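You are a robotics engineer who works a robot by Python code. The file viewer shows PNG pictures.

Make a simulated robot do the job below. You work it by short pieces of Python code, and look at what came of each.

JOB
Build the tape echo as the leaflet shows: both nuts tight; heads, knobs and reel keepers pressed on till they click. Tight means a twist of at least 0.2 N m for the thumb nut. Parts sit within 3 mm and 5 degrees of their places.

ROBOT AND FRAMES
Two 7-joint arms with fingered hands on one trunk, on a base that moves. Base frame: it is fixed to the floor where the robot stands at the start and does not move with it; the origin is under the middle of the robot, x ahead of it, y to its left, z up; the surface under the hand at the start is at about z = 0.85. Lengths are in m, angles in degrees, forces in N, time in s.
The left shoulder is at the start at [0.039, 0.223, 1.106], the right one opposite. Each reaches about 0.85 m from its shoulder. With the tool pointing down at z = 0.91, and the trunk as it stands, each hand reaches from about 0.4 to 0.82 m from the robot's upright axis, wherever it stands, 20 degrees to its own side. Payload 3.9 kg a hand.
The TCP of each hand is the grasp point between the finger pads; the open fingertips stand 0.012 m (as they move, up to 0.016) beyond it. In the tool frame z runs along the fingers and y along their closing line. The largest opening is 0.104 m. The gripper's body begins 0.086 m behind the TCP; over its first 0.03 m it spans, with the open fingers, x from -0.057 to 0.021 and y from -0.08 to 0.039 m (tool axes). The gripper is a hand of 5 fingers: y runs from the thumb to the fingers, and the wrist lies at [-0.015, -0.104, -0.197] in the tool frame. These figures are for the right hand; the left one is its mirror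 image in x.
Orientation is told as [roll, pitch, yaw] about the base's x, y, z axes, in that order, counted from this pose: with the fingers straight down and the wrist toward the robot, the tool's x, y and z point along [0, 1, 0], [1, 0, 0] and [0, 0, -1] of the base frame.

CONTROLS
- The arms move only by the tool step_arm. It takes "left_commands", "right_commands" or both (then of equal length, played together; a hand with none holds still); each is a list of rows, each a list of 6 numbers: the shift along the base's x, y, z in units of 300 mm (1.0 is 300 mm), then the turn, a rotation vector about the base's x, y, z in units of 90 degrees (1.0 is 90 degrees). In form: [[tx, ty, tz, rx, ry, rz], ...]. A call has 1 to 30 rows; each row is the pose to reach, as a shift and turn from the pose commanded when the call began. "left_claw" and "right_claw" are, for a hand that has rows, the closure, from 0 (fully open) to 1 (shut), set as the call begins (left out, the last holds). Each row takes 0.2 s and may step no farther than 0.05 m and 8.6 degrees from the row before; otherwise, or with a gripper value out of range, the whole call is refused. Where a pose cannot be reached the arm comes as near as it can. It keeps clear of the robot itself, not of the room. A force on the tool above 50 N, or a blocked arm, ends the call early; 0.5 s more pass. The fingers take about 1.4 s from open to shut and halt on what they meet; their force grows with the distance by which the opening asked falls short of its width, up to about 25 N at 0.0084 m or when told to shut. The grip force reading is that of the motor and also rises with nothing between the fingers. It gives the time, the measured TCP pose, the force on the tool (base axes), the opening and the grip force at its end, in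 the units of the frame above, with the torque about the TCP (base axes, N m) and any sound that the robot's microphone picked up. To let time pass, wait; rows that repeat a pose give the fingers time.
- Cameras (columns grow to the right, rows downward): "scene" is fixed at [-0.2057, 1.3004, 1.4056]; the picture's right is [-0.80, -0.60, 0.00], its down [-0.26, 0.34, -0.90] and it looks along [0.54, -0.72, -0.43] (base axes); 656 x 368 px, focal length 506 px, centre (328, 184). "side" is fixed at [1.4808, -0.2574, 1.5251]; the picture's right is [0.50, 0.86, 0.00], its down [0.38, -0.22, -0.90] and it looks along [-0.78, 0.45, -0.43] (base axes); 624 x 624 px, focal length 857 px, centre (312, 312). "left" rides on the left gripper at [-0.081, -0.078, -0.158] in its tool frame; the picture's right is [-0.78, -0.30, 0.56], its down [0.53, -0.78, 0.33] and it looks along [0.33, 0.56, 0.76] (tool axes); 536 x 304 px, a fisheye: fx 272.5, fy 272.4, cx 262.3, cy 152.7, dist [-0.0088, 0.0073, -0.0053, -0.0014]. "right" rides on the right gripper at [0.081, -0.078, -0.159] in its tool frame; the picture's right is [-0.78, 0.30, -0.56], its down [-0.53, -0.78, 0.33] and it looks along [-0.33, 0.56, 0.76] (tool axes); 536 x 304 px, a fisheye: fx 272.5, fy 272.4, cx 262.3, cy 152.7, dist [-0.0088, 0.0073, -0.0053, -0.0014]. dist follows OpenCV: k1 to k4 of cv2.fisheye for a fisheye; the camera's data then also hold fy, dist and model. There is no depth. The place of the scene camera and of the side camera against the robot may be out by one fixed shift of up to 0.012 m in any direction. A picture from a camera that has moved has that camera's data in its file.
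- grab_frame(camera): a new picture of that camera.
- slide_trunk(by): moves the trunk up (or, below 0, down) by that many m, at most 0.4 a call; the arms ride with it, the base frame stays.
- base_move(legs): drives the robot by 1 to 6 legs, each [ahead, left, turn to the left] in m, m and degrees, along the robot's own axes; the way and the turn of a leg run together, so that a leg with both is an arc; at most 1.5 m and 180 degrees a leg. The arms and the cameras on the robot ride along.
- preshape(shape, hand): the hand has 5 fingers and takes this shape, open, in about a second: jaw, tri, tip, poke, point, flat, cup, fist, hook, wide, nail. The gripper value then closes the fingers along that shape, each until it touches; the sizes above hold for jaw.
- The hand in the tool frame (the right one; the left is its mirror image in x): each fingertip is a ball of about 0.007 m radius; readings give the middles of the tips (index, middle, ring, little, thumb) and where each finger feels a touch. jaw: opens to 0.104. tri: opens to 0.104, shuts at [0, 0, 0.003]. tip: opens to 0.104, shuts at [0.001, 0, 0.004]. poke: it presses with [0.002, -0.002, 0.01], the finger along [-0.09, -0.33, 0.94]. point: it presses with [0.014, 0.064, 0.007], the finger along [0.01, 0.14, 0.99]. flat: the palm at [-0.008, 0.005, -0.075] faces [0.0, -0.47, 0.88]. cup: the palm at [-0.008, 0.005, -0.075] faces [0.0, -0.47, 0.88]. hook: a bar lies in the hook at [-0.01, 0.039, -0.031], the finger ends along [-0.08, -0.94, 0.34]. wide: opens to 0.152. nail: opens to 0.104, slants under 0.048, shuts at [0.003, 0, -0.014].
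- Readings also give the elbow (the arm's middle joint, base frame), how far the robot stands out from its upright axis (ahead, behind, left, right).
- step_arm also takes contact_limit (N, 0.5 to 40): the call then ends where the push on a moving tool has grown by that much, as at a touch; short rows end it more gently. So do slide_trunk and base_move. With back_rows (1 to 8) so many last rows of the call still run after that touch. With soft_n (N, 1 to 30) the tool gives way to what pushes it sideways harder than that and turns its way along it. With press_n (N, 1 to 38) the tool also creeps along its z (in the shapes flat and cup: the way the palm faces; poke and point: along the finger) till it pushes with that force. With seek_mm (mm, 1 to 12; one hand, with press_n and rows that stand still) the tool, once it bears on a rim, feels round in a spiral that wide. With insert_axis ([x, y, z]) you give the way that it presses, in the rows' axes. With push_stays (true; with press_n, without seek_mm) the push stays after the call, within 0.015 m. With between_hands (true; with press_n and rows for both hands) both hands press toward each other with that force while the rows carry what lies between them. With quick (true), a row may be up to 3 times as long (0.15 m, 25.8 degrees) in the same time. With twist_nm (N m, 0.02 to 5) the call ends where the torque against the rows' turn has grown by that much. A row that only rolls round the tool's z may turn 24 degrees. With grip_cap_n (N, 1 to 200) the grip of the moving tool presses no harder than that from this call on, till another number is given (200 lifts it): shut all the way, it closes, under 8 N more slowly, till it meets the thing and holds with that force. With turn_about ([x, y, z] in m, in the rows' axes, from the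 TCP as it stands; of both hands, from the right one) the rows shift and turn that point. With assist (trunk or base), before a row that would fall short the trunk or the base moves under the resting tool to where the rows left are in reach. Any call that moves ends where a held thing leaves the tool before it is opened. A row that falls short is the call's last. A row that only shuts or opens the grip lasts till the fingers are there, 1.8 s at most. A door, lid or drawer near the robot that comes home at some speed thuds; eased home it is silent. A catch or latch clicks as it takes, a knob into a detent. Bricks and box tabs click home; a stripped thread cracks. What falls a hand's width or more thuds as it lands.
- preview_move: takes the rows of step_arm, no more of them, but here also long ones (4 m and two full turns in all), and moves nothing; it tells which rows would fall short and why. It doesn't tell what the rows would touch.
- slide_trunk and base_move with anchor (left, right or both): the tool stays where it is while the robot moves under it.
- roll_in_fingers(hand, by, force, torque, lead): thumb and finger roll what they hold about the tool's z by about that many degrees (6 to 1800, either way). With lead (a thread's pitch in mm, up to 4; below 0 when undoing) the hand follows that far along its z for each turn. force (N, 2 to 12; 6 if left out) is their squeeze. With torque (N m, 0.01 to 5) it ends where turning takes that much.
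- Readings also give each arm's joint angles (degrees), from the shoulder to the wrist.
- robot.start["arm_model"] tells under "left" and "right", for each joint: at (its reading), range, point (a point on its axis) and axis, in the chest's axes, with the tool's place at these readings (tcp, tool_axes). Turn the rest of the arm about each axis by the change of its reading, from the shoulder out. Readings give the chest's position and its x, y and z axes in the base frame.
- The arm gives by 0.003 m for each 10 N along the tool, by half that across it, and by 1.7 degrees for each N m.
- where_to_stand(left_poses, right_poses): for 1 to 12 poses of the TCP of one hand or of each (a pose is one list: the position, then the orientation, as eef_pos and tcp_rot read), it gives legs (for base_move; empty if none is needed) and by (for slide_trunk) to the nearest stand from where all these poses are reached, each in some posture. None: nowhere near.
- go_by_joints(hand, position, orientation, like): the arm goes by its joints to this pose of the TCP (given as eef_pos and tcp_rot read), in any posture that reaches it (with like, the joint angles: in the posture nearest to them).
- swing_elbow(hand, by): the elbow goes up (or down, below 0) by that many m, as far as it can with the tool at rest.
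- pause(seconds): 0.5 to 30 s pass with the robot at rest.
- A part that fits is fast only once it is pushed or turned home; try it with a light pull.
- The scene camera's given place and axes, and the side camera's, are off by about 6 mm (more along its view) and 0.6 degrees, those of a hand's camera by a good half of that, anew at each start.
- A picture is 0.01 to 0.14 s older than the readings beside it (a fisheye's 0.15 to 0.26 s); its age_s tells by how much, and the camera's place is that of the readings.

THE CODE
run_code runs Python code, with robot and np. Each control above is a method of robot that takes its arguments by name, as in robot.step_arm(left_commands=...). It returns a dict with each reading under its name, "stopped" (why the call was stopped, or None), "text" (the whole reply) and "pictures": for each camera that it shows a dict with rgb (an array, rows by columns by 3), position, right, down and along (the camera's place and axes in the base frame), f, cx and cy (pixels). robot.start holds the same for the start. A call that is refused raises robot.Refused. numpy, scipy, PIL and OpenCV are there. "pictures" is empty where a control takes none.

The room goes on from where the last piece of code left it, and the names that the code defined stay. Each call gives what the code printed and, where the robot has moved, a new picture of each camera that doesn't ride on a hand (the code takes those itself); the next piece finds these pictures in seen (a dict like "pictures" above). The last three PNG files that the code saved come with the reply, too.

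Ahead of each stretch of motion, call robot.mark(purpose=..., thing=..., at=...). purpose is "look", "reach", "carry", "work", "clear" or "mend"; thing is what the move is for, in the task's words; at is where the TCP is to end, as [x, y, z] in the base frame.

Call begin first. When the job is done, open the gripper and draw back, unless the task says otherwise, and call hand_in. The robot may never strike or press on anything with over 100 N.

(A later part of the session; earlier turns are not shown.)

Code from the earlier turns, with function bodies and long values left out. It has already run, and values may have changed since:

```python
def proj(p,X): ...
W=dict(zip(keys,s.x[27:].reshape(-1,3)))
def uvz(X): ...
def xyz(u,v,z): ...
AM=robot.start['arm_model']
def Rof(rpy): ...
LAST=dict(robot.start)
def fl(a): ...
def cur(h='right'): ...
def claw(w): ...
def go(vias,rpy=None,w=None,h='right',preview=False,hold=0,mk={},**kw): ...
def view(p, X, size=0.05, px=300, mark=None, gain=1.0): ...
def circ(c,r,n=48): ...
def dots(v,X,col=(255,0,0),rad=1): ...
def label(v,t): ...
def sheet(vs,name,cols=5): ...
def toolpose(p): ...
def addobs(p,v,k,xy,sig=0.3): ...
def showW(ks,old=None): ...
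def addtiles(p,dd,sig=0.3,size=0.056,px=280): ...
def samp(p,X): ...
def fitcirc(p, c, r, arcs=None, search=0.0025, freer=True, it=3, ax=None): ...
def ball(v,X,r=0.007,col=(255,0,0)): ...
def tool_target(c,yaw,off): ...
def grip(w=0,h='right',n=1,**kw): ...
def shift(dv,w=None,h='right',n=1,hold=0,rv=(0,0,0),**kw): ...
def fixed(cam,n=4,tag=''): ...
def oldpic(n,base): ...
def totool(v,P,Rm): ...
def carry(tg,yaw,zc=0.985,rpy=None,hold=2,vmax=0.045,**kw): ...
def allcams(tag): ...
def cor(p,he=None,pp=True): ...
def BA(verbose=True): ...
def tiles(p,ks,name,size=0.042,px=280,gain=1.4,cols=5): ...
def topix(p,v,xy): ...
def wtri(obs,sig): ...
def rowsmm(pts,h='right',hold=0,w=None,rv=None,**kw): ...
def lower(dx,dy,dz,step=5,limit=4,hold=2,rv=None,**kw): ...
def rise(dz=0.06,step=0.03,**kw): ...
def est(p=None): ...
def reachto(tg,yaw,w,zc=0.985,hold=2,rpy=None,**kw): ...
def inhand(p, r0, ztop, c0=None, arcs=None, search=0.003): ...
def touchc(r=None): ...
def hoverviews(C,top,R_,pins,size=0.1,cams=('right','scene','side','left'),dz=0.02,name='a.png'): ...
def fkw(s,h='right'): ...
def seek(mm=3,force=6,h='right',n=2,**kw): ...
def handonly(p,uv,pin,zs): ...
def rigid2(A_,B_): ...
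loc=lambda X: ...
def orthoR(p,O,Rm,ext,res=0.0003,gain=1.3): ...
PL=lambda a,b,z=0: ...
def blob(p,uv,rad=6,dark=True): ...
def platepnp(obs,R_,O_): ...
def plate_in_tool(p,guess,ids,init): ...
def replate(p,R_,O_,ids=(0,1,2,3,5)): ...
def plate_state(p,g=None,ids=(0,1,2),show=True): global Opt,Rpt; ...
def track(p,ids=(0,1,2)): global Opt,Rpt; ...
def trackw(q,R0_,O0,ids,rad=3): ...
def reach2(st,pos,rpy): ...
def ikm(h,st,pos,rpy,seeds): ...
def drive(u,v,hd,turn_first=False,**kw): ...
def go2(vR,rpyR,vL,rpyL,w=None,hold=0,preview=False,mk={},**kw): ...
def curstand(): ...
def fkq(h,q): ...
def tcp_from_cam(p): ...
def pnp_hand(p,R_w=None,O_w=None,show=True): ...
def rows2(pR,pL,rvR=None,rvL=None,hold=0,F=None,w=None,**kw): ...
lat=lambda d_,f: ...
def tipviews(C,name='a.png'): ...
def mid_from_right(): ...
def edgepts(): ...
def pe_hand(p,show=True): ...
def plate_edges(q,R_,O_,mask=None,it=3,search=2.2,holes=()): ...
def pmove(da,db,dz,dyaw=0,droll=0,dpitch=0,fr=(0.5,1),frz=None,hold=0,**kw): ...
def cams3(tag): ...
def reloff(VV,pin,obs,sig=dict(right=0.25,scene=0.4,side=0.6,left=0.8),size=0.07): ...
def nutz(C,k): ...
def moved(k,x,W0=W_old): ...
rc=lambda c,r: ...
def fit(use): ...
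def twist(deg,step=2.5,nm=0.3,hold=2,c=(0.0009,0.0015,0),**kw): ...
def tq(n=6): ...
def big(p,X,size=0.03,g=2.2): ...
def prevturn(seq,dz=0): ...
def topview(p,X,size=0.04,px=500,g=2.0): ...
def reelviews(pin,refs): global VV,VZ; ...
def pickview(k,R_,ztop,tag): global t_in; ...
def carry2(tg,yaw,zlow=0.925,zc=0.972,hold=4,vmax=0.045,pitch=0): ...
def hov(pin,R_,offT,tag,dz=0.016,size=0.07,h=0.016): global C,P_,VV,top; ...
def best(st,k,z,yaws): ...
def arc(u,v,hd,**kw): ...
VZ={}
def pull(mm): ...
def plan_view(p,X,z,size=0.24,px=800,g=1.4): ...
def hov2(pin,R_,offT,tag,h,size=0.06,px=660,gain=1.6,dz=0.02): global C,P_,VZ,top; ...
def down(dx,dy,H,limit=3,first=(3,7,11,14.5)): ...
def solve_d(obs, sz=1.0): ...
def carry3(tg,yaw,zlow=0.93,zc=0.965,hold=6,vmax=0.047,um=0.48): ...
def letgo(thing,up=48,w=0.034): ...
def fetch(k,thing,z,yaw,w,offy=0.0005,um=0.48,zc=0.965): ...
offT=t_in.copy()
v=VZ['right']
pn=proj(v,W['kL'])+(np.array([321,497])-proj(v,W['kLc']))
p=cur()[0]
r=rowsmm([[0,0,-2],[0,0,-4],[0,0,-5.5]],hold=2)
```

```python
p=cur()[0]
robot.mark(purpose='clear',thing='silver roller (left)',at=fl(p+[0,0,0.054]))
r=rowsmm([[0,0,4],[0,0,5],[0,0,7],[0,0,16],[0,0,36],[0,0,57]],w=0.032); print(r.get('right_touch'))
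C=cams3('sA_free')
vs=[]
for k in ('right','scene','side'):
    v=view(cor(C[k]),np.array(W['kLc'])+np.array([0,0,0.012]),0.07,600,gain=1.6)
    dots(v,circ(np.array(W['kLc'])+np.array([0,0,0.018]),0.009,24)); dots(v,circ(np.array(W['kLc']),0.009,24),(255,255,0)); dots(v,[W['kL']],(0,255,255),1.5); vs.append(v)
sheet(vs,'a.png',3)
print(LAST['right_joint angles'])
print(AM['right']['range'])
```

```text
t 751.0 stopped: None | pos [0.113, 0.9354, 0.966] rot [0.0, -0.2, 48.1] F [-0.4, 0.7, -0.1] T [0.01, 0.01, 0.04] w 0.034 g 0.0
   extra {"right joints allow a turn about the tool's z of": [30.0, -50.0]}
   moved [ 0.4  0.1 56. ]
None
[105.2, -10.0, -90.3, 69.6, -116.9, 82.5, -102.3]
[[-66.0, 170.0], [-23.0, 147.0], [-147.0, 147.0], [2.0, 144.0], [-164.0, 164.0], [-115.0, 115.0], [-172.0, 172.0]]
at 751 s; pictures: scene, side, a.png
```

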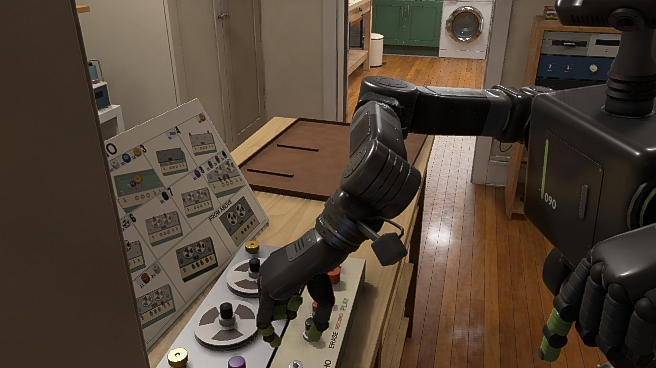

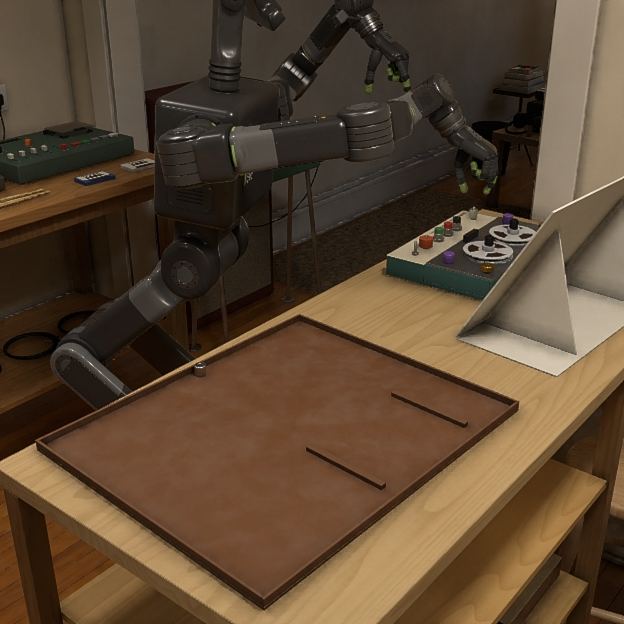

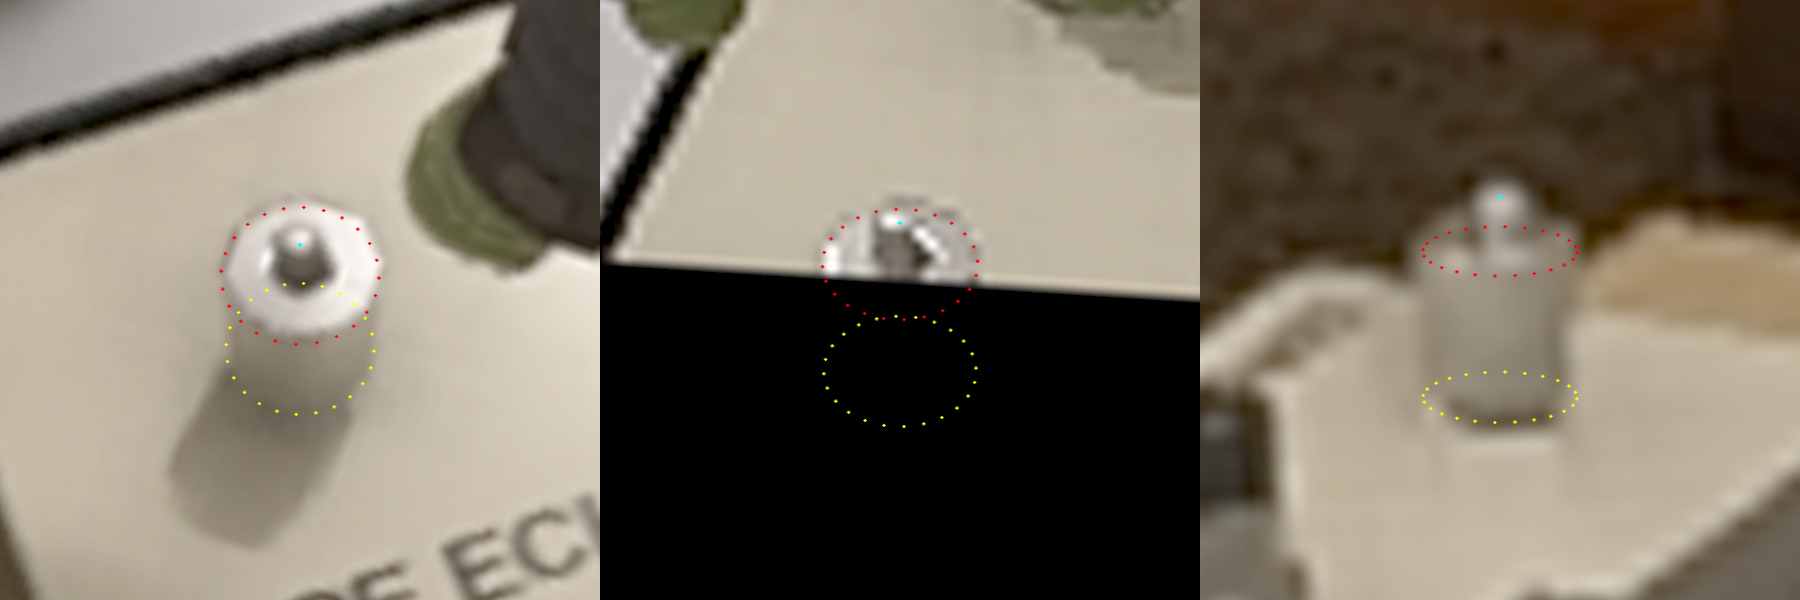

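```python
print('left',uvz(cur('left')[0]),LAST['left_tcp_rot'], 'right',uvz(cur()[0]))
print({k:v for k,v in LAST.items() if 'stand' in k or 'elbow' in k})
mk=dict(rspan=(0.03,0.85),blend=0.05,vmax=0.048)
for yaw in (-60,-70):
  for um,rs in ((0.48,(0.03,0.85)),(0.55,(0.03,0.7))):
    tg=tool_target(np.r_[W['knobB'][:2],0.8695],yaw,[0,0.0005,0])
    vias=[xyz(um,0.3,0.965),np.r_[tg[:2],0.925],tg]
    mk['rspan']=rs
    print(yaw,um); t=go(vias,[0,0,yaw],preview=True,mk=mk)
for st in [(0.014,0.464,30),(0.014,0.464,20),(0.0,0.42,25),(0.0,0.40,20),(0.0,0.35,25),(0.0,0.33,20),(0.0,0.30,25),(-0.02,0.35,20)]:
    print(st,reach2(st,np.r_[W['knobB'][:2],0.869],[0,0,-68]),reach2(st,np.r_[W['kR'][:2],0.913],[0,0,30]))
```

```text
left [0.11670952 0.94167281 1.1175    ] [-0.1, 0.1, 29.3] right [0.42611091 0.8403402  0.966     ]
{'left_elbow': [-0.5259, 0.8402, 1.1108], 'right_elbow': [0.2063, 0.5812, 1.1518], 'stands out': [0.58, 0.406, 0.621, 0.283]}
-60 0.48
21 rows; right hand would fall short: row 15, 16, 17, 18, 19, 20, 21 (row 15: joint 3, 6 at its end (1 is at the shoulder); short by 0.011 m and 2.0 degrees; another posture of the arm reaches the last pose; with assist the robot looks for a place from which the rows are in reach)
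right fingertips at the last pose, as now bent (base frame): [[0.385, 0.153, 0.864], [0.364, 0.172, 0.915], [0.349, 0.166, 0.925], [0.338, 0.16, 0.931], [0.361, 0.194, 0.865]]
-60 0.55
25 rows; right hand would fall short: row 19, 20, 21, 22, 23, 24, 25 (row 19: joint 3, 6 at its end (1 is at the shoulder); short by 0.032 m and 0.0 degrees; another posture of the arm reaches the last pose; with assist the robot looks for a place from which the rows are in reach)
right fingertips at the last pose, as now bent (base frame): [[0.385, 0.153, 0.864], [0.364, 0.172, 0.915], [0.349, 0.166, 0.925], [0.338, 0.16, 0.931], [0.361, 0.194, 0.865]]
-70 0.48
23 rows; right hand would fall short: row 17, 18, 19, 20, 21, 22, 23 (row 17: joint 3, 6 at its end (1 is at the shoulder); short by 0.03 m and 5.0 degrees; another posture of the arm reaches the last pose; with assist the robot looks for a place from which the rows are in reach)
right fingertips at the last pose, as now bent (base frame): [[0.381, 0.151, 0.864], [0.364, 0.174, 0.915], [0.348, 0.17, 0.925], [0.336, 0.167, 0.931], [0.365, 0.195, 0.865]]
-70 0.55
27 rows; right hand would fall short: row 20, 21, 22, 23, 24, 25, 26, 27 (row 20: joint 3, 6 at its end (1 is at the shoulder); short by 0.01 m and 0.0 degrees; another posture of the arm reaches the last pose; with assist the robot looks for a place from which the rows are in reach)
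right fingertips at the last pose, as now bent (base frame): [[0.381, 0.151, 0.864], [0.364, 0.174, 0.915], [0.348, 0.17, 0.925], [0.336, 0.167, 0.931], [0.365, 0.195, 0.865]]
(0.014, 0.464, 30) ([63.0, 89.0, -65.0, 126.0, -122.0, 109.0, -48.0], np.float64(0.0), 6) ([114.0, 9.0, -107.0, 110.0, -115.0, 79.0, -74.0], np.float64(0.0), 32)
(0.014, 0.464, 20) ([106.0, 72.0, -110.0, 119.0, -118.0, 106.0, -47.0], np.float64(0.0), 9) ([111.0, -0.0, -104.0, 103.0, -115.0, 77.0, -81.0], np.float64(0.0), 23)
(0.0, 0.42, 25) ([109.0, 72.0, -113.0, 122.0, -115.0, 108.0, -39.0], np.float64(0.0), 7) ([110.0, -2.0, -104.0, 96.0, -114.0, 78.0, -81.0], np.float64(0.0), 21)
(0.0, 0.4, 20) ([114.0, 59.0, -120.0, 118.0, -109.0, 104.0, -34.0], np.float64(0.0), 11) ([108.0, -11.0, -101.0, 87.0, -115.0, 77.0, -86.0], np.float64(0.0), 12)
(0.0, 0.35, 25) ([116.0, 57.0, -123.0, 123.0, -104.0, 105.0, -24.0], np.float64(0.0), 10) ([107.0, -14.0, -101.0, 80.0, -114.0, 79.0, -86.0], np.float64(0.0), 9)
(0.0, 0.33, 20) ([117.0, 45.0, -125.0, 119.0, -99.0, 100.0, -22.0], np.float64(0.0), 15) ([96.0, -21.0, -90.0, 72.0, -126.0, 85.0, -96.0], np.float64(4.7), 2)
(0.0, 0.3, 25) ([118.0, 46.0, -126.0, 122.0, -97.0, 102.0, -16.0], np.float64(0.0), 13) ([96.0, -21.0, -90.0, 68.0, -126.0, 85.0, -95.0], np.float64(4.9), 2)
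(-0.02, 0.35, 20) ([116.0, 47.0, -123.0, 114.0, -102.0, 101.0, -28.0], np.float64(0.0), 14) ([104.0, -19.0, -99.0, 71.0, -116.0, 77.0, -94.0], np.float64(0.0), 4)
at 751 s; pictures: scene, side
```

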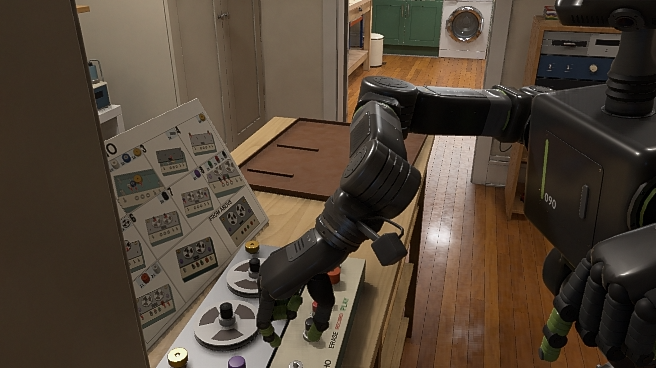

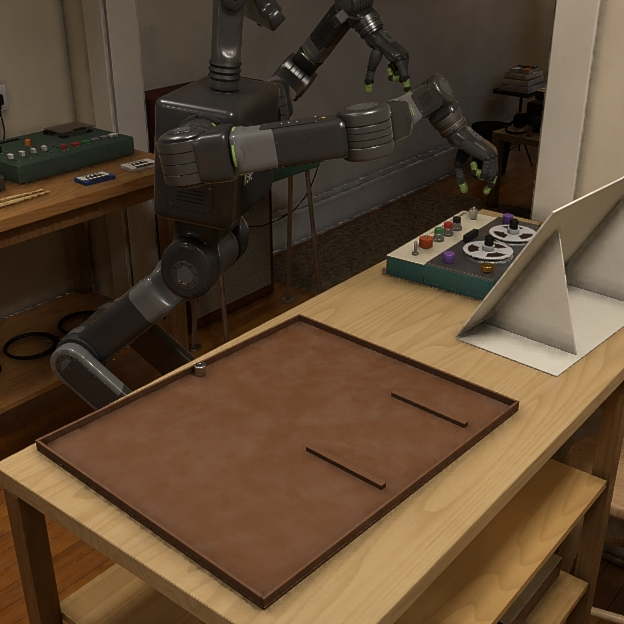

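```python
tgB=tool_target(np.r_[W['knobB'][:2],0.8700],-66,[0,0.0005,0])
robot.mark(purpose='reach',thing='silver roller (right)',at=fl(tgB))
r=arc(0.0,0.405,19)
print(uvz(cur()[0]),uvz(cur('left')[0]))
mk=dict(rspan=(0.03,0.85),blend=0.05,vmax=0.048)
for yaw in (-60,-66,-70):
    tg=tool_target(np.r_[W['knobB'][:2],0.870],yaw,[0,0.0005,0])
    vias=[xyz(0.5,0.35,0.965),np.r_[tg[:2],0.93],tg]
    print(yaw); t=go(vias,[0,0,yaw],preview=True,mk=mk)
C=cams3('sB_pre'); vs=[]
for c in ('scene','side'):
    v=view(cor(C[c]),np.array(W['knobB'])-[0,0,0.009],0.08,600,gain=1.8)
    dots(v,circ(np.array(W['knobB']),0.009,24)); dots(v,circ(np.array(W['knobB'])-[0,0,0.018],0.009,24),(255,255,0))
    dots(v,[xyz(0.397,vv,0.865) for vv in np.linspace(-0.02,0.09,23)],(0,255,255),1.5); vs.append(v)
sheet(vs,'a.png',2)
```

```text
t 753.1 stopped: None | pos [0.3078, 0.7148, 0.965] rot [-0.2, 0.0, 22.8] F [0.2, 0.0, -0.5] T [0.04, 0.02, 0.04] w 0.034 g 0.0
   stand [-4.00e-03  4.04e-01  1.88e+01]
[0.53371339 0.56641849 0.965     ] [0.29652422 0.79013363 1.1186    ]
-60
17 rows; every row is in reach
right fingertips at the last pose, as now bent (base frame): [[0.384, 0.153, 0.866], [0.362, 0.172, 0.917], [0.347, 0.166, 0.926], [0.337, 0.161, 0.932], [0.36, 0.193, 0.867]]
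-66
18 rows; every row is in reach
right fingertips at the last pose, as now bent (base frame): [[0.382, 0.152, 0.866], [0.362, 0.173, 0.917], [0.346, 0.169, 0.926], [0.336, 0.165, 0.932], [0.363, 0.194, 0.867]]
-70
19 rows; every row is in reach
right fingertips at the last pose, as now bent (base frame): [[0.38, 0.151, 0.866], [0.362, 0.173, 0.917], [0.346, 0.171, 0.926], [0.336, 0.168, 0.932], [0.364, 0.195, 0.867]]
at 753 s; pictures: scene, side, a.png
```

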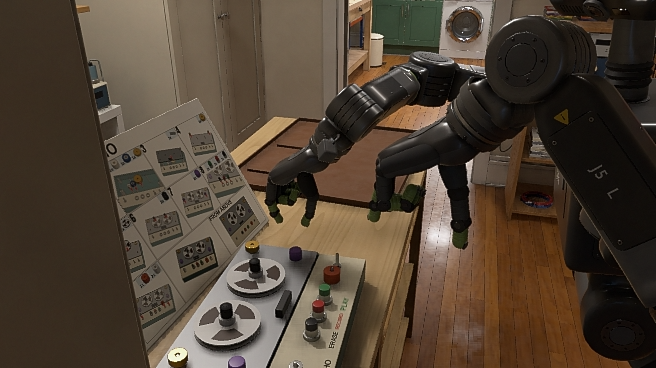

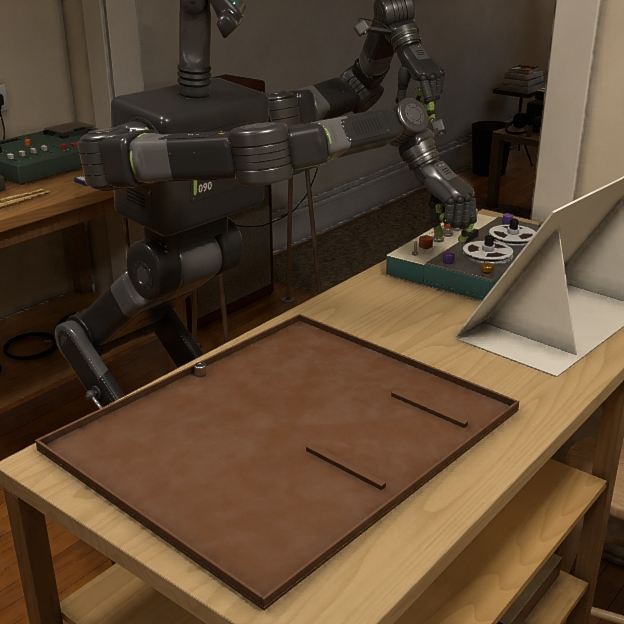

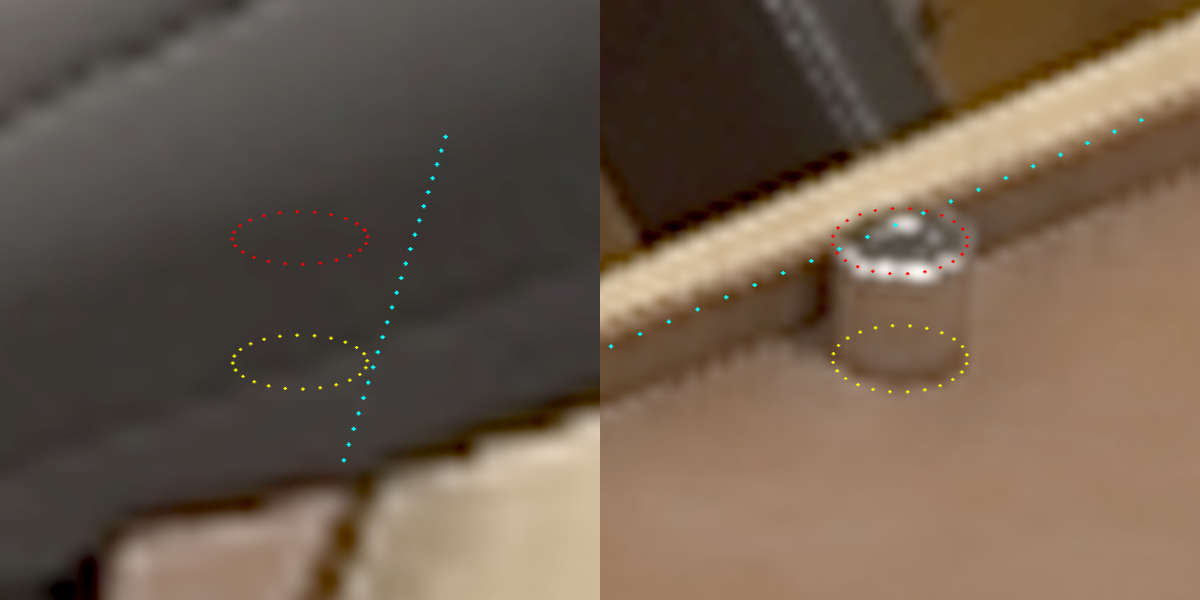

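```python
tgB=tool_target(np.r_[W['knobB'][:2],0.8695],-70,[0,0.0005,0])
robot.mark(purpose='reach',thing='silver roller (right)',at=fl(tgB))
vias=[xyz(0.5,0.35,0.965),np.r_[tgB[:2],0.935],np.r_[tgB[:2],0.886]]
r=go(vias,[0,0,-70],hold=4,mk=mk); print(r['right_joint angles'],r.get('right_touch'))
print(pickview('knobB',0.009,0.8719,'sB_pick'))
```

```text
t 758.5 stopped: None | pos [0.3722, 0.1738, 0.8881] rot [0.3, -0.2, -70.0] F [0.0, 0.0, 0.8] T [0.02, 0.0, 0.02] w 0.034 g 0.1
   extra {'left_mean force': [0.12, -0.15, 0.07], 'right_mean force': [-0.01, 0.06, -0.08], "right joints allow a turn about the tool's z of": [230.0, -110.0]}
[123.4, 54.7, -127.7, 116.9, -103.4, 100.9, -33.7] None
top centre [0.3755 0.1744 0.8719] r 8.55 e 0.07 in tool [ 3.   0.5 13.6]
est [0.3723 0.1738 0.8868]
[0.00297798 0.00053367 0.01360962]
at 758 s; pictures: scene, side, a.png
```

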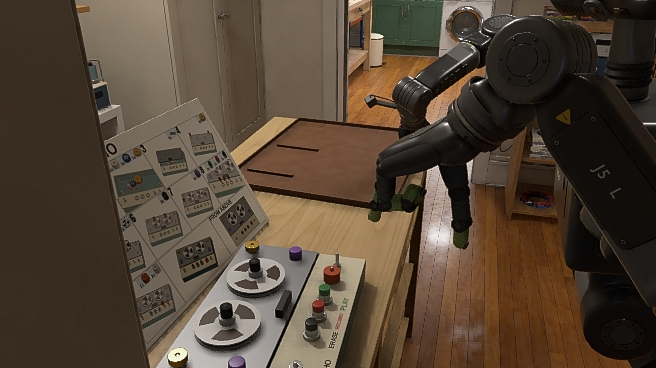

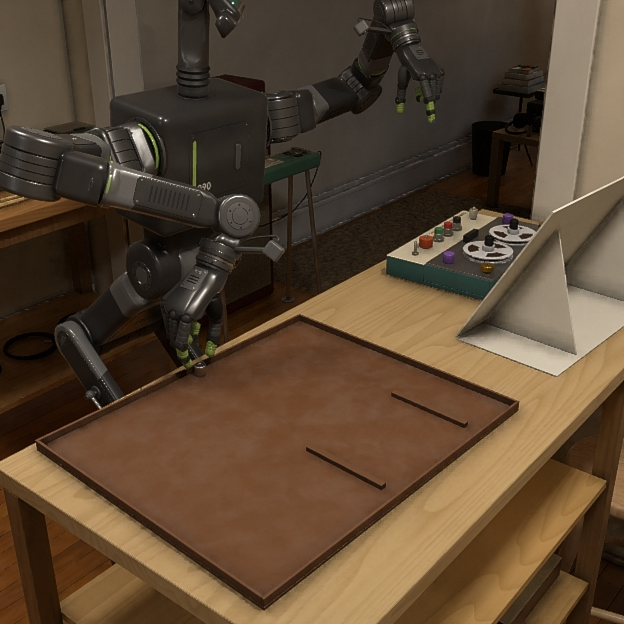

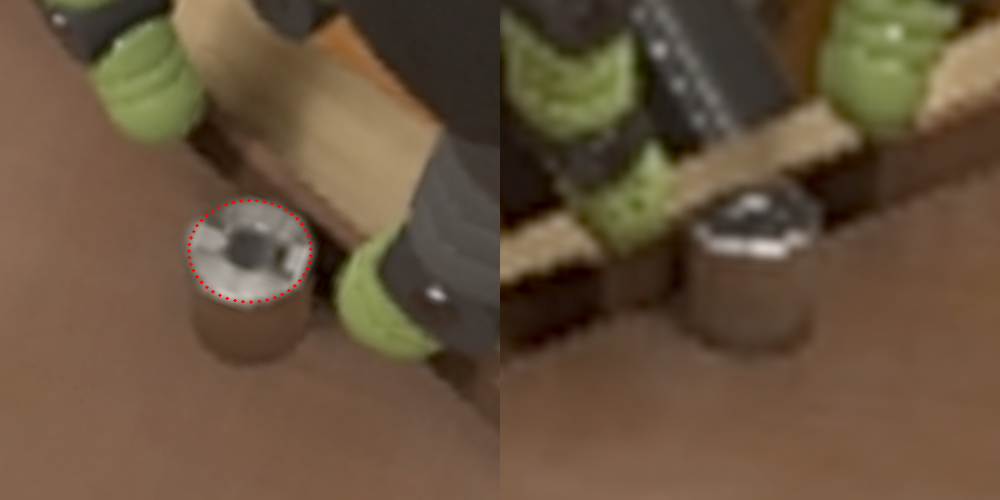

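```python
d=Rof([0,0,-70])@np.array([2.4,0.3,0])
r=rowsmm([[d[0]*0.7,d[1]*0.7,-4],[d[0],d[1],-9],[d[0],d[1],-13.5],[d[0],d[1],-17]],hold=2,contact_limit=3); print(r.get('right_touch'))
print(pickview('knobB',0.009,0.8719,'sB_pick2'))
```

```text
t 759.8 stopped: None | pos [0.3752, 0.1738, 0.8688] rot [0.3, -0.2, -70.0] F [-0.2, 0.3, -0.1] T [0.0, 0.03, 0.01] w 0.034 g 0.0
   extra {'left_mean force': [0.1, 0.04, 0.07], 'right_mean force': [-0.16, -0.01, 0.08], "right joints allow a turn about the tool's z of": [230.0, -110.0]}
   moved [  3.    0.  -19.3]
None
top centre [0.3747 0.1722 0.8719] r 8.94 e 0.05 in tool [-0.9  1.  -3.6]
est [0.3752 0.1736 0.8686]
[-0.00088855  0.0009871  -0.00357837]
at 760 s; pictures: scene, side, a.png
```

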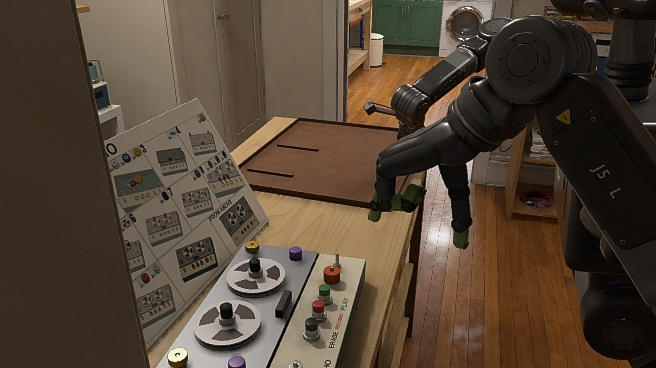

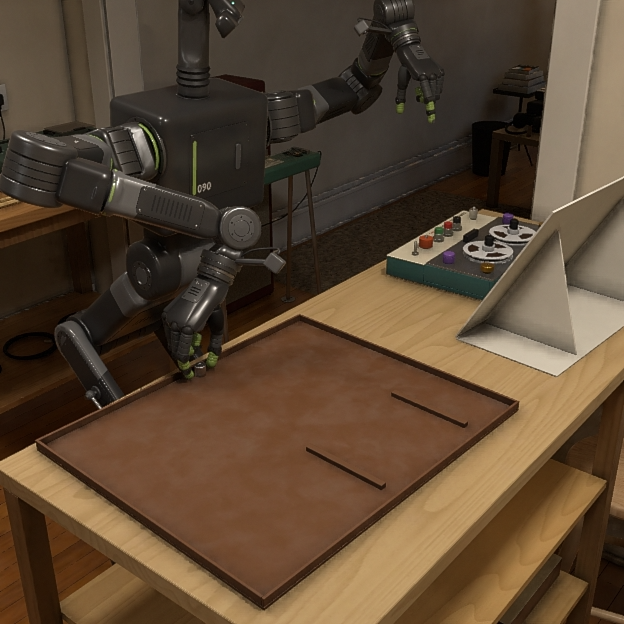

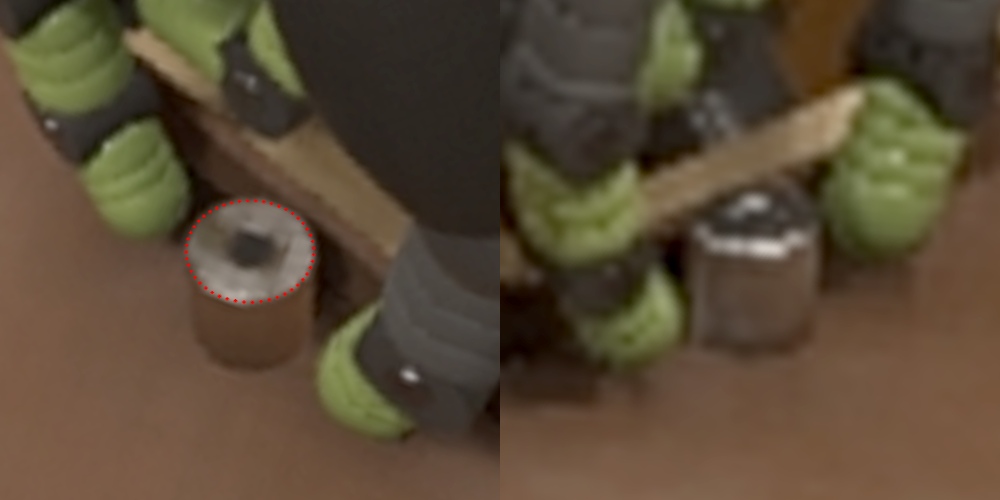

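```python
r=rowsmm([[0,0,0]],hold=1,w=0.0,grip_cap_n=10); print(r.get('right_touch'))
print(pickview('knobB',0.009,0.8719,'sB_grip'))
offT=t_in.copy()
for yaw in (10,20,30):
    tg=tool_target(np.r_[W['kR'][:2],0.9236+0.009+0.018],yaw,offT)
    p0=cur()[0]
    vias=[np.r_[p0[:2],0.93],xyz(0.47,0.35,0.96),np.r_[tg[:2],0.962],tg]
    print(yaw,np.round(tg,4),reach2(curstand(),tg,[0,0,yaw])); go(vias,[0,0,yaw],preview=True,mk=dict(rspan=(0.08,0.85),blend=0.05,vmax=0.047))
```

```text
t 761.8 stopped: None | pos [0.3751, 0.1738, 0.8689] rot [0.3, -0.2, -70.0] F [0.0, 0.6, -0.9] T [-0.02, -0.02, 0.01] w 0.0142 g 9.9
   extra {'left_mean force': [-0.18, 0.24, -0.07], 'right_mean force': [0.18, 0.03, 0.08], 'right_touch': [[0.0005, 0.0064, 0.0043], None, None, None, [0.0006, -0.0101, 0.0019]], "right joints allow a turn about the tool's z of": [230.0, -110.0]}
   moved [-0.1  0.   0.1]
[[0.0005, 0.0064, 0.0043], None, None, None, [0.0006, -0.0101, 0.0019]]
top centre [0.3741 0.1734 0.8719] r 8.88 e 0.09 in tool [-0.9 -0.3 -3.5]
est [0.3751 0.1736 0.8687]
[-0.00092355 -0.00027719 -0.00348127]
10 [0.2155 0.703  0.9471] ([114.0, -18.0, -101.0, 78.0, -105.0, 87.0, -74.0], np.float64(0.0), 5)
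17 rows; every row is in reach
right fingertips at the last pose, as now bent (base frame): [[0.226, 0.705, 0.943], [0.214, 0.694, 1.001], [0.213, 0.677, 1.01], [0.214, 0.666, 1.015], [0.2, 0.7, 0.945]]
20 [0.2153 0.7031 0.9471] ([114.0, -14.0, -100.0, 83.0, -108.0, 82.0, -81.0], np.float64(0.0), 9)
19 rows; every row is in reach
right fingertips at the last pose, as now bent (base frame): [[0.225, 0.707, 0.943], [0.215, 0.694, 1.001], [0.217, 0.677, 1.01], [0.22, 0.666, 1.015], [0.201, 0.697, 0.945]]
30 [0.2151 0.703  0.9471] ([112.0, -11.0, -99.0, 86.0, -110.0, 77.0, -89.0], np.float64(0.0), 12)
21 rows; every row is in reach
right fingertips at the last pose, as now bent (base frame): [[0.224, 0.709, 0.943], [0.216, 0.694, 1.001], [0.221, 0.677, 1.01], [0.226, 0.667, 1.015], [0.202, 0.695, 0.945]]
at 762 s; pictures: scene, side, a.png
```

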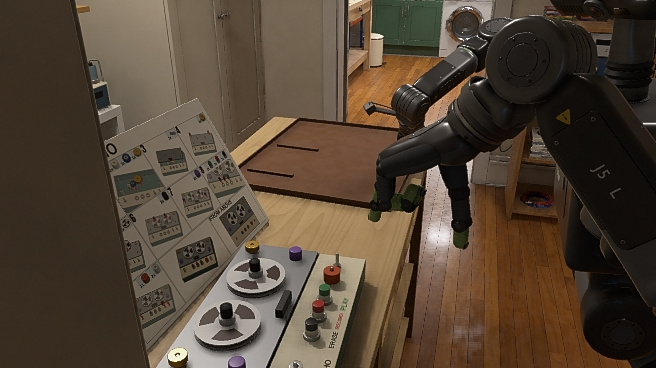

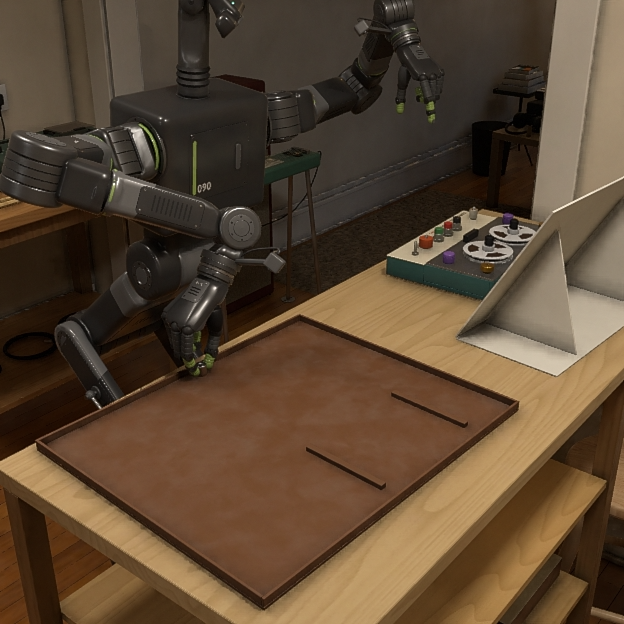

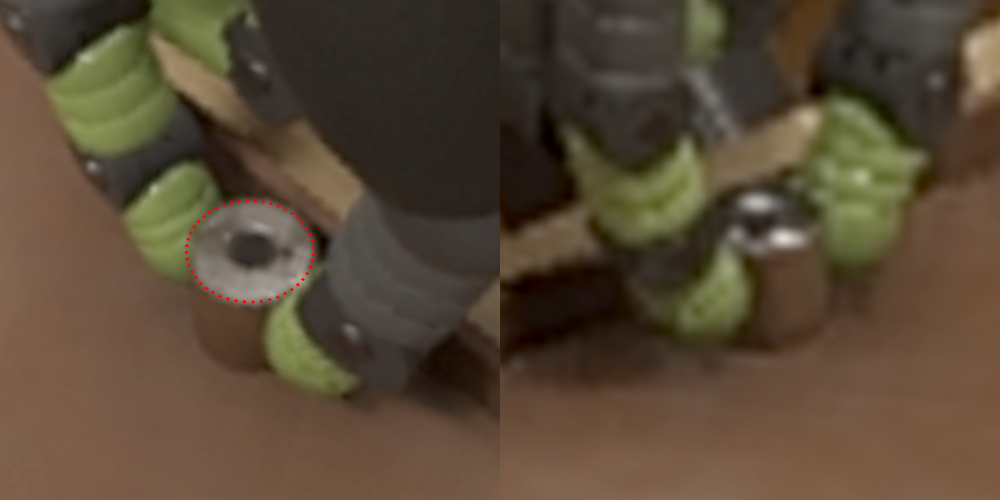

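```python
yaw=25
tg=tool_target(np.r_[W['kR'][:2],0.9236+0.009+0.018],yaw,offT)
robot.mark(purpose='carry',thing='silver roller (right)',at=fl(tg-[0,0,0.034]))
p0=cur()[0]
vias=[np.r_[p0[:2],0.93],xyz(0.46,0.35,0.96),np.r_[tg[:2],0.962],tg]
r=go(vias,[0,0,yaw],hold=6,mk=dict(rspan=(0.08,0.85),blend=0.05,vmax=0.047)); print(r['right_joint angles'],r.get('right_touch'))
hov2('kR',0.009,offT,'sB_hov',0.018)
print(proj(VZ['right'],W['kRc']),proj(VZ['scene'],W['kRc']),proj(VZ['side'],W['kRc']))
```

```text
t 767.3 stopped: None | pos [0.2159, 0.7036, 0.9469] rot [-0.3, 0.0, 25.0] F [0.1, -0.2, 0.2] T [0.0, -0.02, -0.01] w 0.0143 g 10.5
   extra {'left_mean force': [0.0, -0.21, 0.01], 'right_mean force': [0.07, 0.29, -0.28], 'right_touch': [[-0.0001, 0.0069, 0.0043], None, None, None, [0.0004, -0.0102, 0.002]], "right joints allow a turn about the tool's z of": [30.0, -60.0]}
[107.8, -11.4, -93.9, 85.2, -114.8, 85.5, -87.5] [[-0.0001, 0.0069, 0.0043], None, None, None, [0.0004, -0.0102, 0.002]]
tcp [0.2152 0.7026 0.9462] top [0.2153 0.7016 0.9497] pin-top [  0.1   0.4 -26.1]
right [-0.35 -0.94  0.  ] [ 0.53 -0.19 -0.83] [329. 195.] [325. 367.]
scene [-0.81 -0.58  0.  ] [ 0.49 -0.68 -0.55] [329. 143.] [326. 387.]
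side [ 0.61  0.8  -0.  ] [-0.74  0.57 -0.35] [330. 123.] [334. 391.]
[325.19947201 500.79592324] [326.21374231 610.19142426] [333.74065364 643.88932934]
at 767 s; pictures: scene, side, a.png
```

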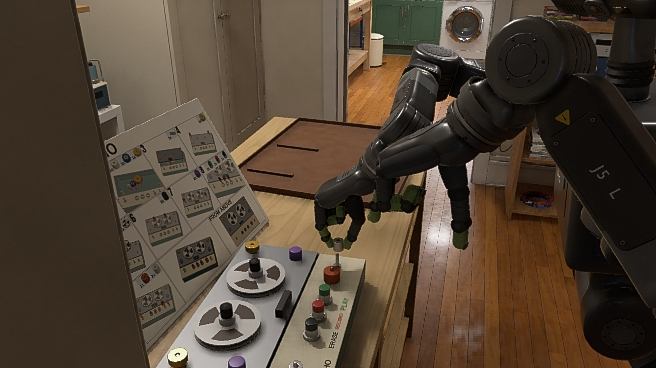

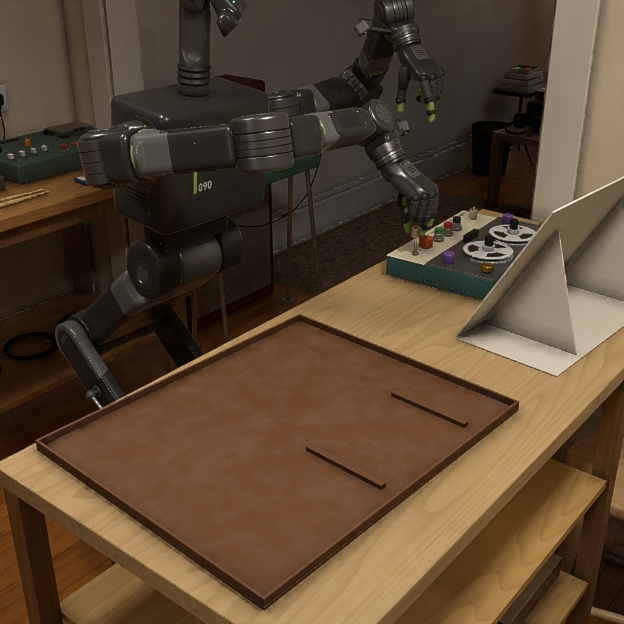

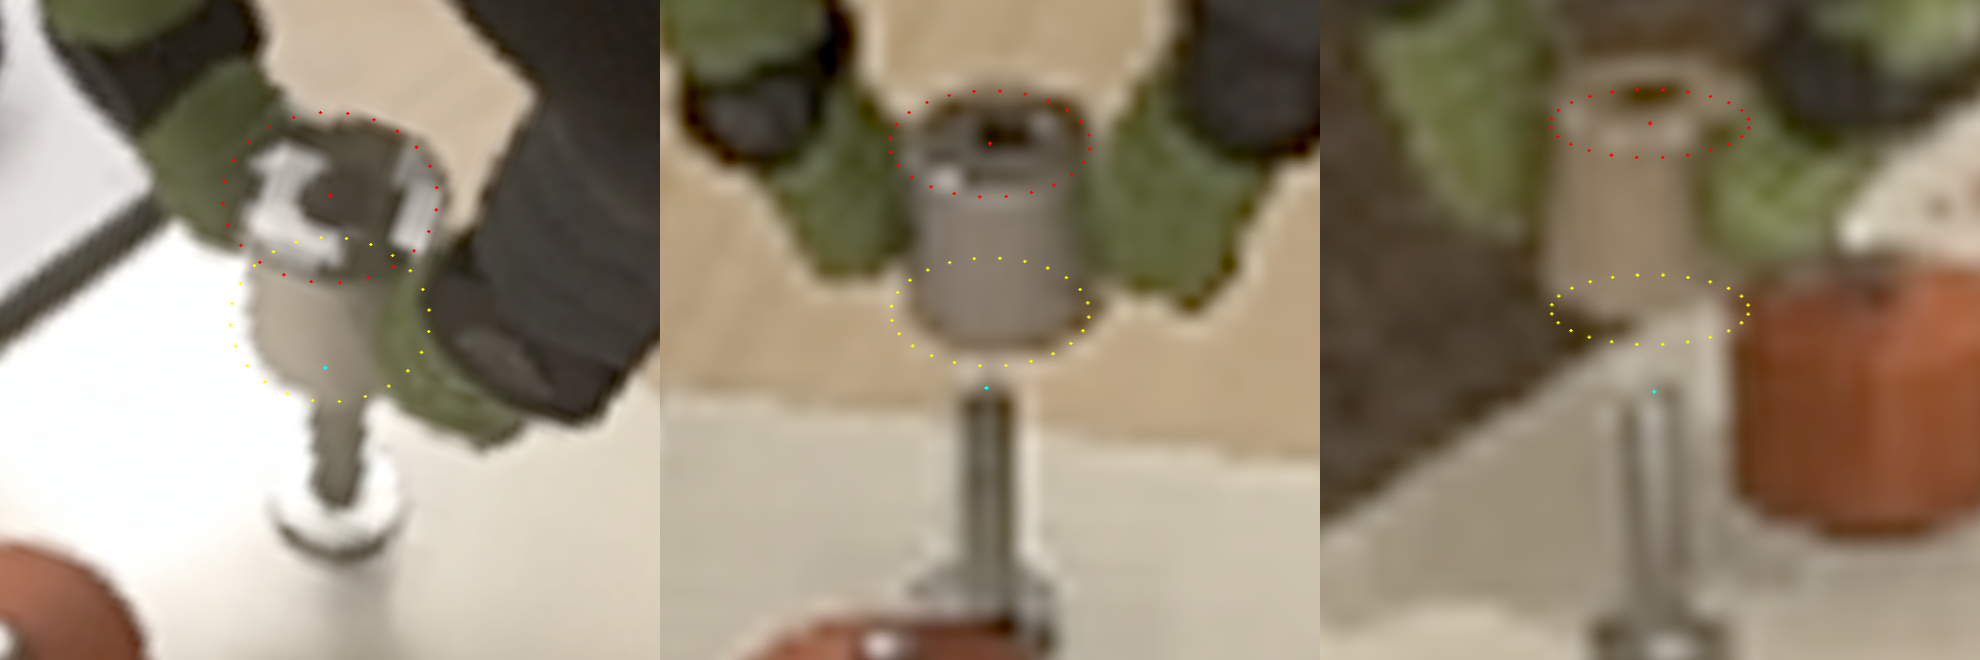

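```python
v=VZ['right']
pn=proj(v,W['kR'])+(np.array([337,493])-proj(v,W['kRc']))
off=reloff(VZ,W['kR'],{'right':((341,199),pn),'scene':((342,137),(327,388)),'side':((326,105),(333,391))},size=0.06)
if np.linalg.norm(off[:2])<2.5:
    r=down(0.75*off[0],0.75*off[1],38); print(r.get('right_touch'))
    hov2('kR',0.009,offT,'sB_dn',0.018,dz=0.008)
```

```text
part top [0.2134 0.7024 0.951 ] res px [[-0.24, -1.58], [0.87, 4.73], [-3.52, -3.25]] sd [0.31 0.23 0.36] offset [  1.98  -0.31 -27.38]
t 770.2 stopped: stopped in row 12 (right hand): the force on the tool changed by as much as was asked; the commanded pose now lies on the row's line, as far along as the tool got | pos [0.217, 0.703, 0.9136] rot [-0.3, 0.0, 25.0] F [0.8, 1.1, 1.0] T [0.01, -0.01, 0.02] w 0.0142 g 10.2
   extra {'right_touch': [[-0.0004, 0.0069, 0.0031], None, None, None, [0.0005, -0.0082, 0.0014]], "right joints allow a turn about the tool's z of": [30.0, -60.0], 'stopped in row 12 (right hand)': "the force on the tool changed by as much as was asked; the commanded pose now lies on the row's line, as far along as the tool got"}
   moved [  1.1  -0.6 -33.3]
[[-0.0004, 0.0069, 0.0031], None, None, None, [0.0005, -0.0082, 0.0014]]
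tcp [0.2165 0.7016 0.9133] top [0.2167 0.7007 0.9168] pin-top [-1.3  1.4  6.8]
right [-0.34 -0.94  0.  ] [ 0.55 -0.2  -0.81] [330. 276.] [319. 243.]
scene [-0.81 -0.59  0.  ] [ 0.48 -0.67 -0.56] [329. 256.] [332. 205.]
side [ 0.61  0.8  -0.  ] [-0.74  0.56 -0.36] [329. 247.] [333. 170.]
at 770 s; pictures: scene, side, a.png
```

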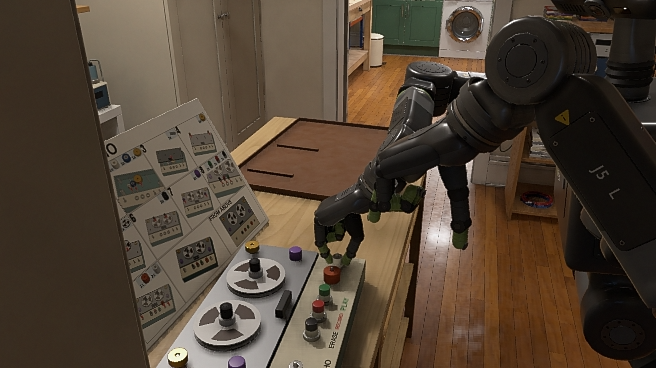

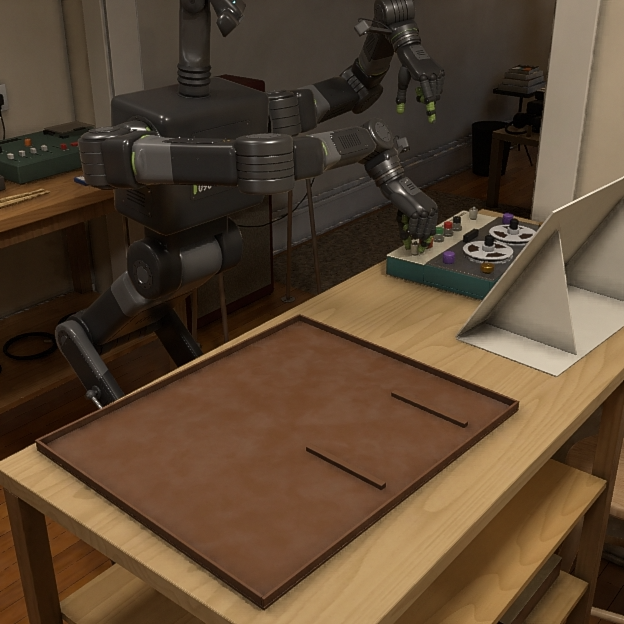

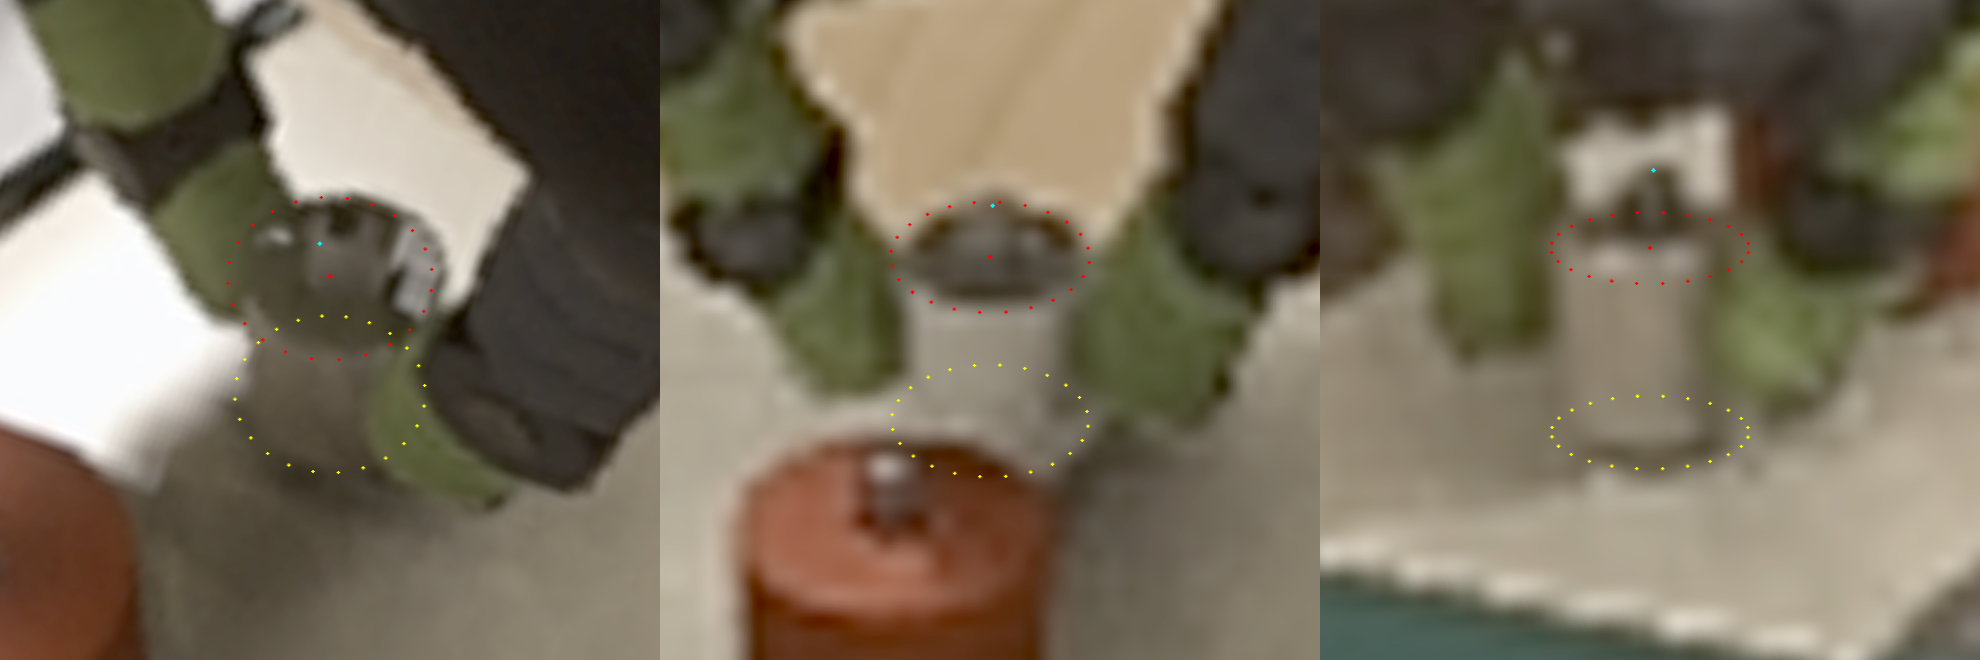

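```python
p=cur()[0]
robot.mark(purpose='work',thing='silver roller (right)',at=fl(p-[0,0,0.001]))
r=rowsmm([[0,0,-2],[0,0,-4],[0,0,-5.5]],hold=1); print(r.get('right_touch')); print([l for l in r['text'].split('\n') if 'heard' in l])
end=xyz(0.42,0.42,1.03)
p=cur()[0]; d=(end-p)*1000
pts=[[0,0,4],[0,0,5],[0,0,7],[0,0,16],[0,0,38]]+[[d[0]*a,d[1]*a,38+(d[2]-38)*b] for a,b in ((0.06,0.35),(0.25,0.65),(0.5,0.85),(0.74,0.95),(0.92,1),(1,1))]
print(np.round(np.linalg.norm(np.diff(np.array(pts),axis=0),axis=1)))
print(robot.preview_move(right_commands=[fl(np.r_[np.array(q)/300,0,0,0]) for q in pts])['text'])
```

```text
t 771.1 stopped: None | pos [0.2169, 0.7037, 0.9116] rot [-0.2, -0.2, 25.0] F [-0.1, -0.3, 7.5] T [0.02, -0.01, -0.04] w 0.0141 g 9.5
   extra {'right_touch': [[-0.0003, 0.0078, 0.0043], None, None, None, [0.0015, -0.0097, 0.0019]], "right joints allow a turn about the tool's z of": [30.0, -60.0]}
   moved [-0.1  0.7 -2. ]
[[-0.0003, 0.0078, 0.0043], None, None, None, [0.0015, -0.0097, 0.0019]]
[]
[ 1.  2.  9. 22. 30. 40. 45. 41. 31. 14.]
every row is in reach
right fingertips at the last pose, as now bent (base frame): [[0.26, 0.542, 1.023], [0.252, 0.529, 1.086], [0.256, 0.512, 1.092], [0.261, 0.501, 1.097], [0.237, 0.53, 1.025]]
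at 771 s; pictures: scene, side
```

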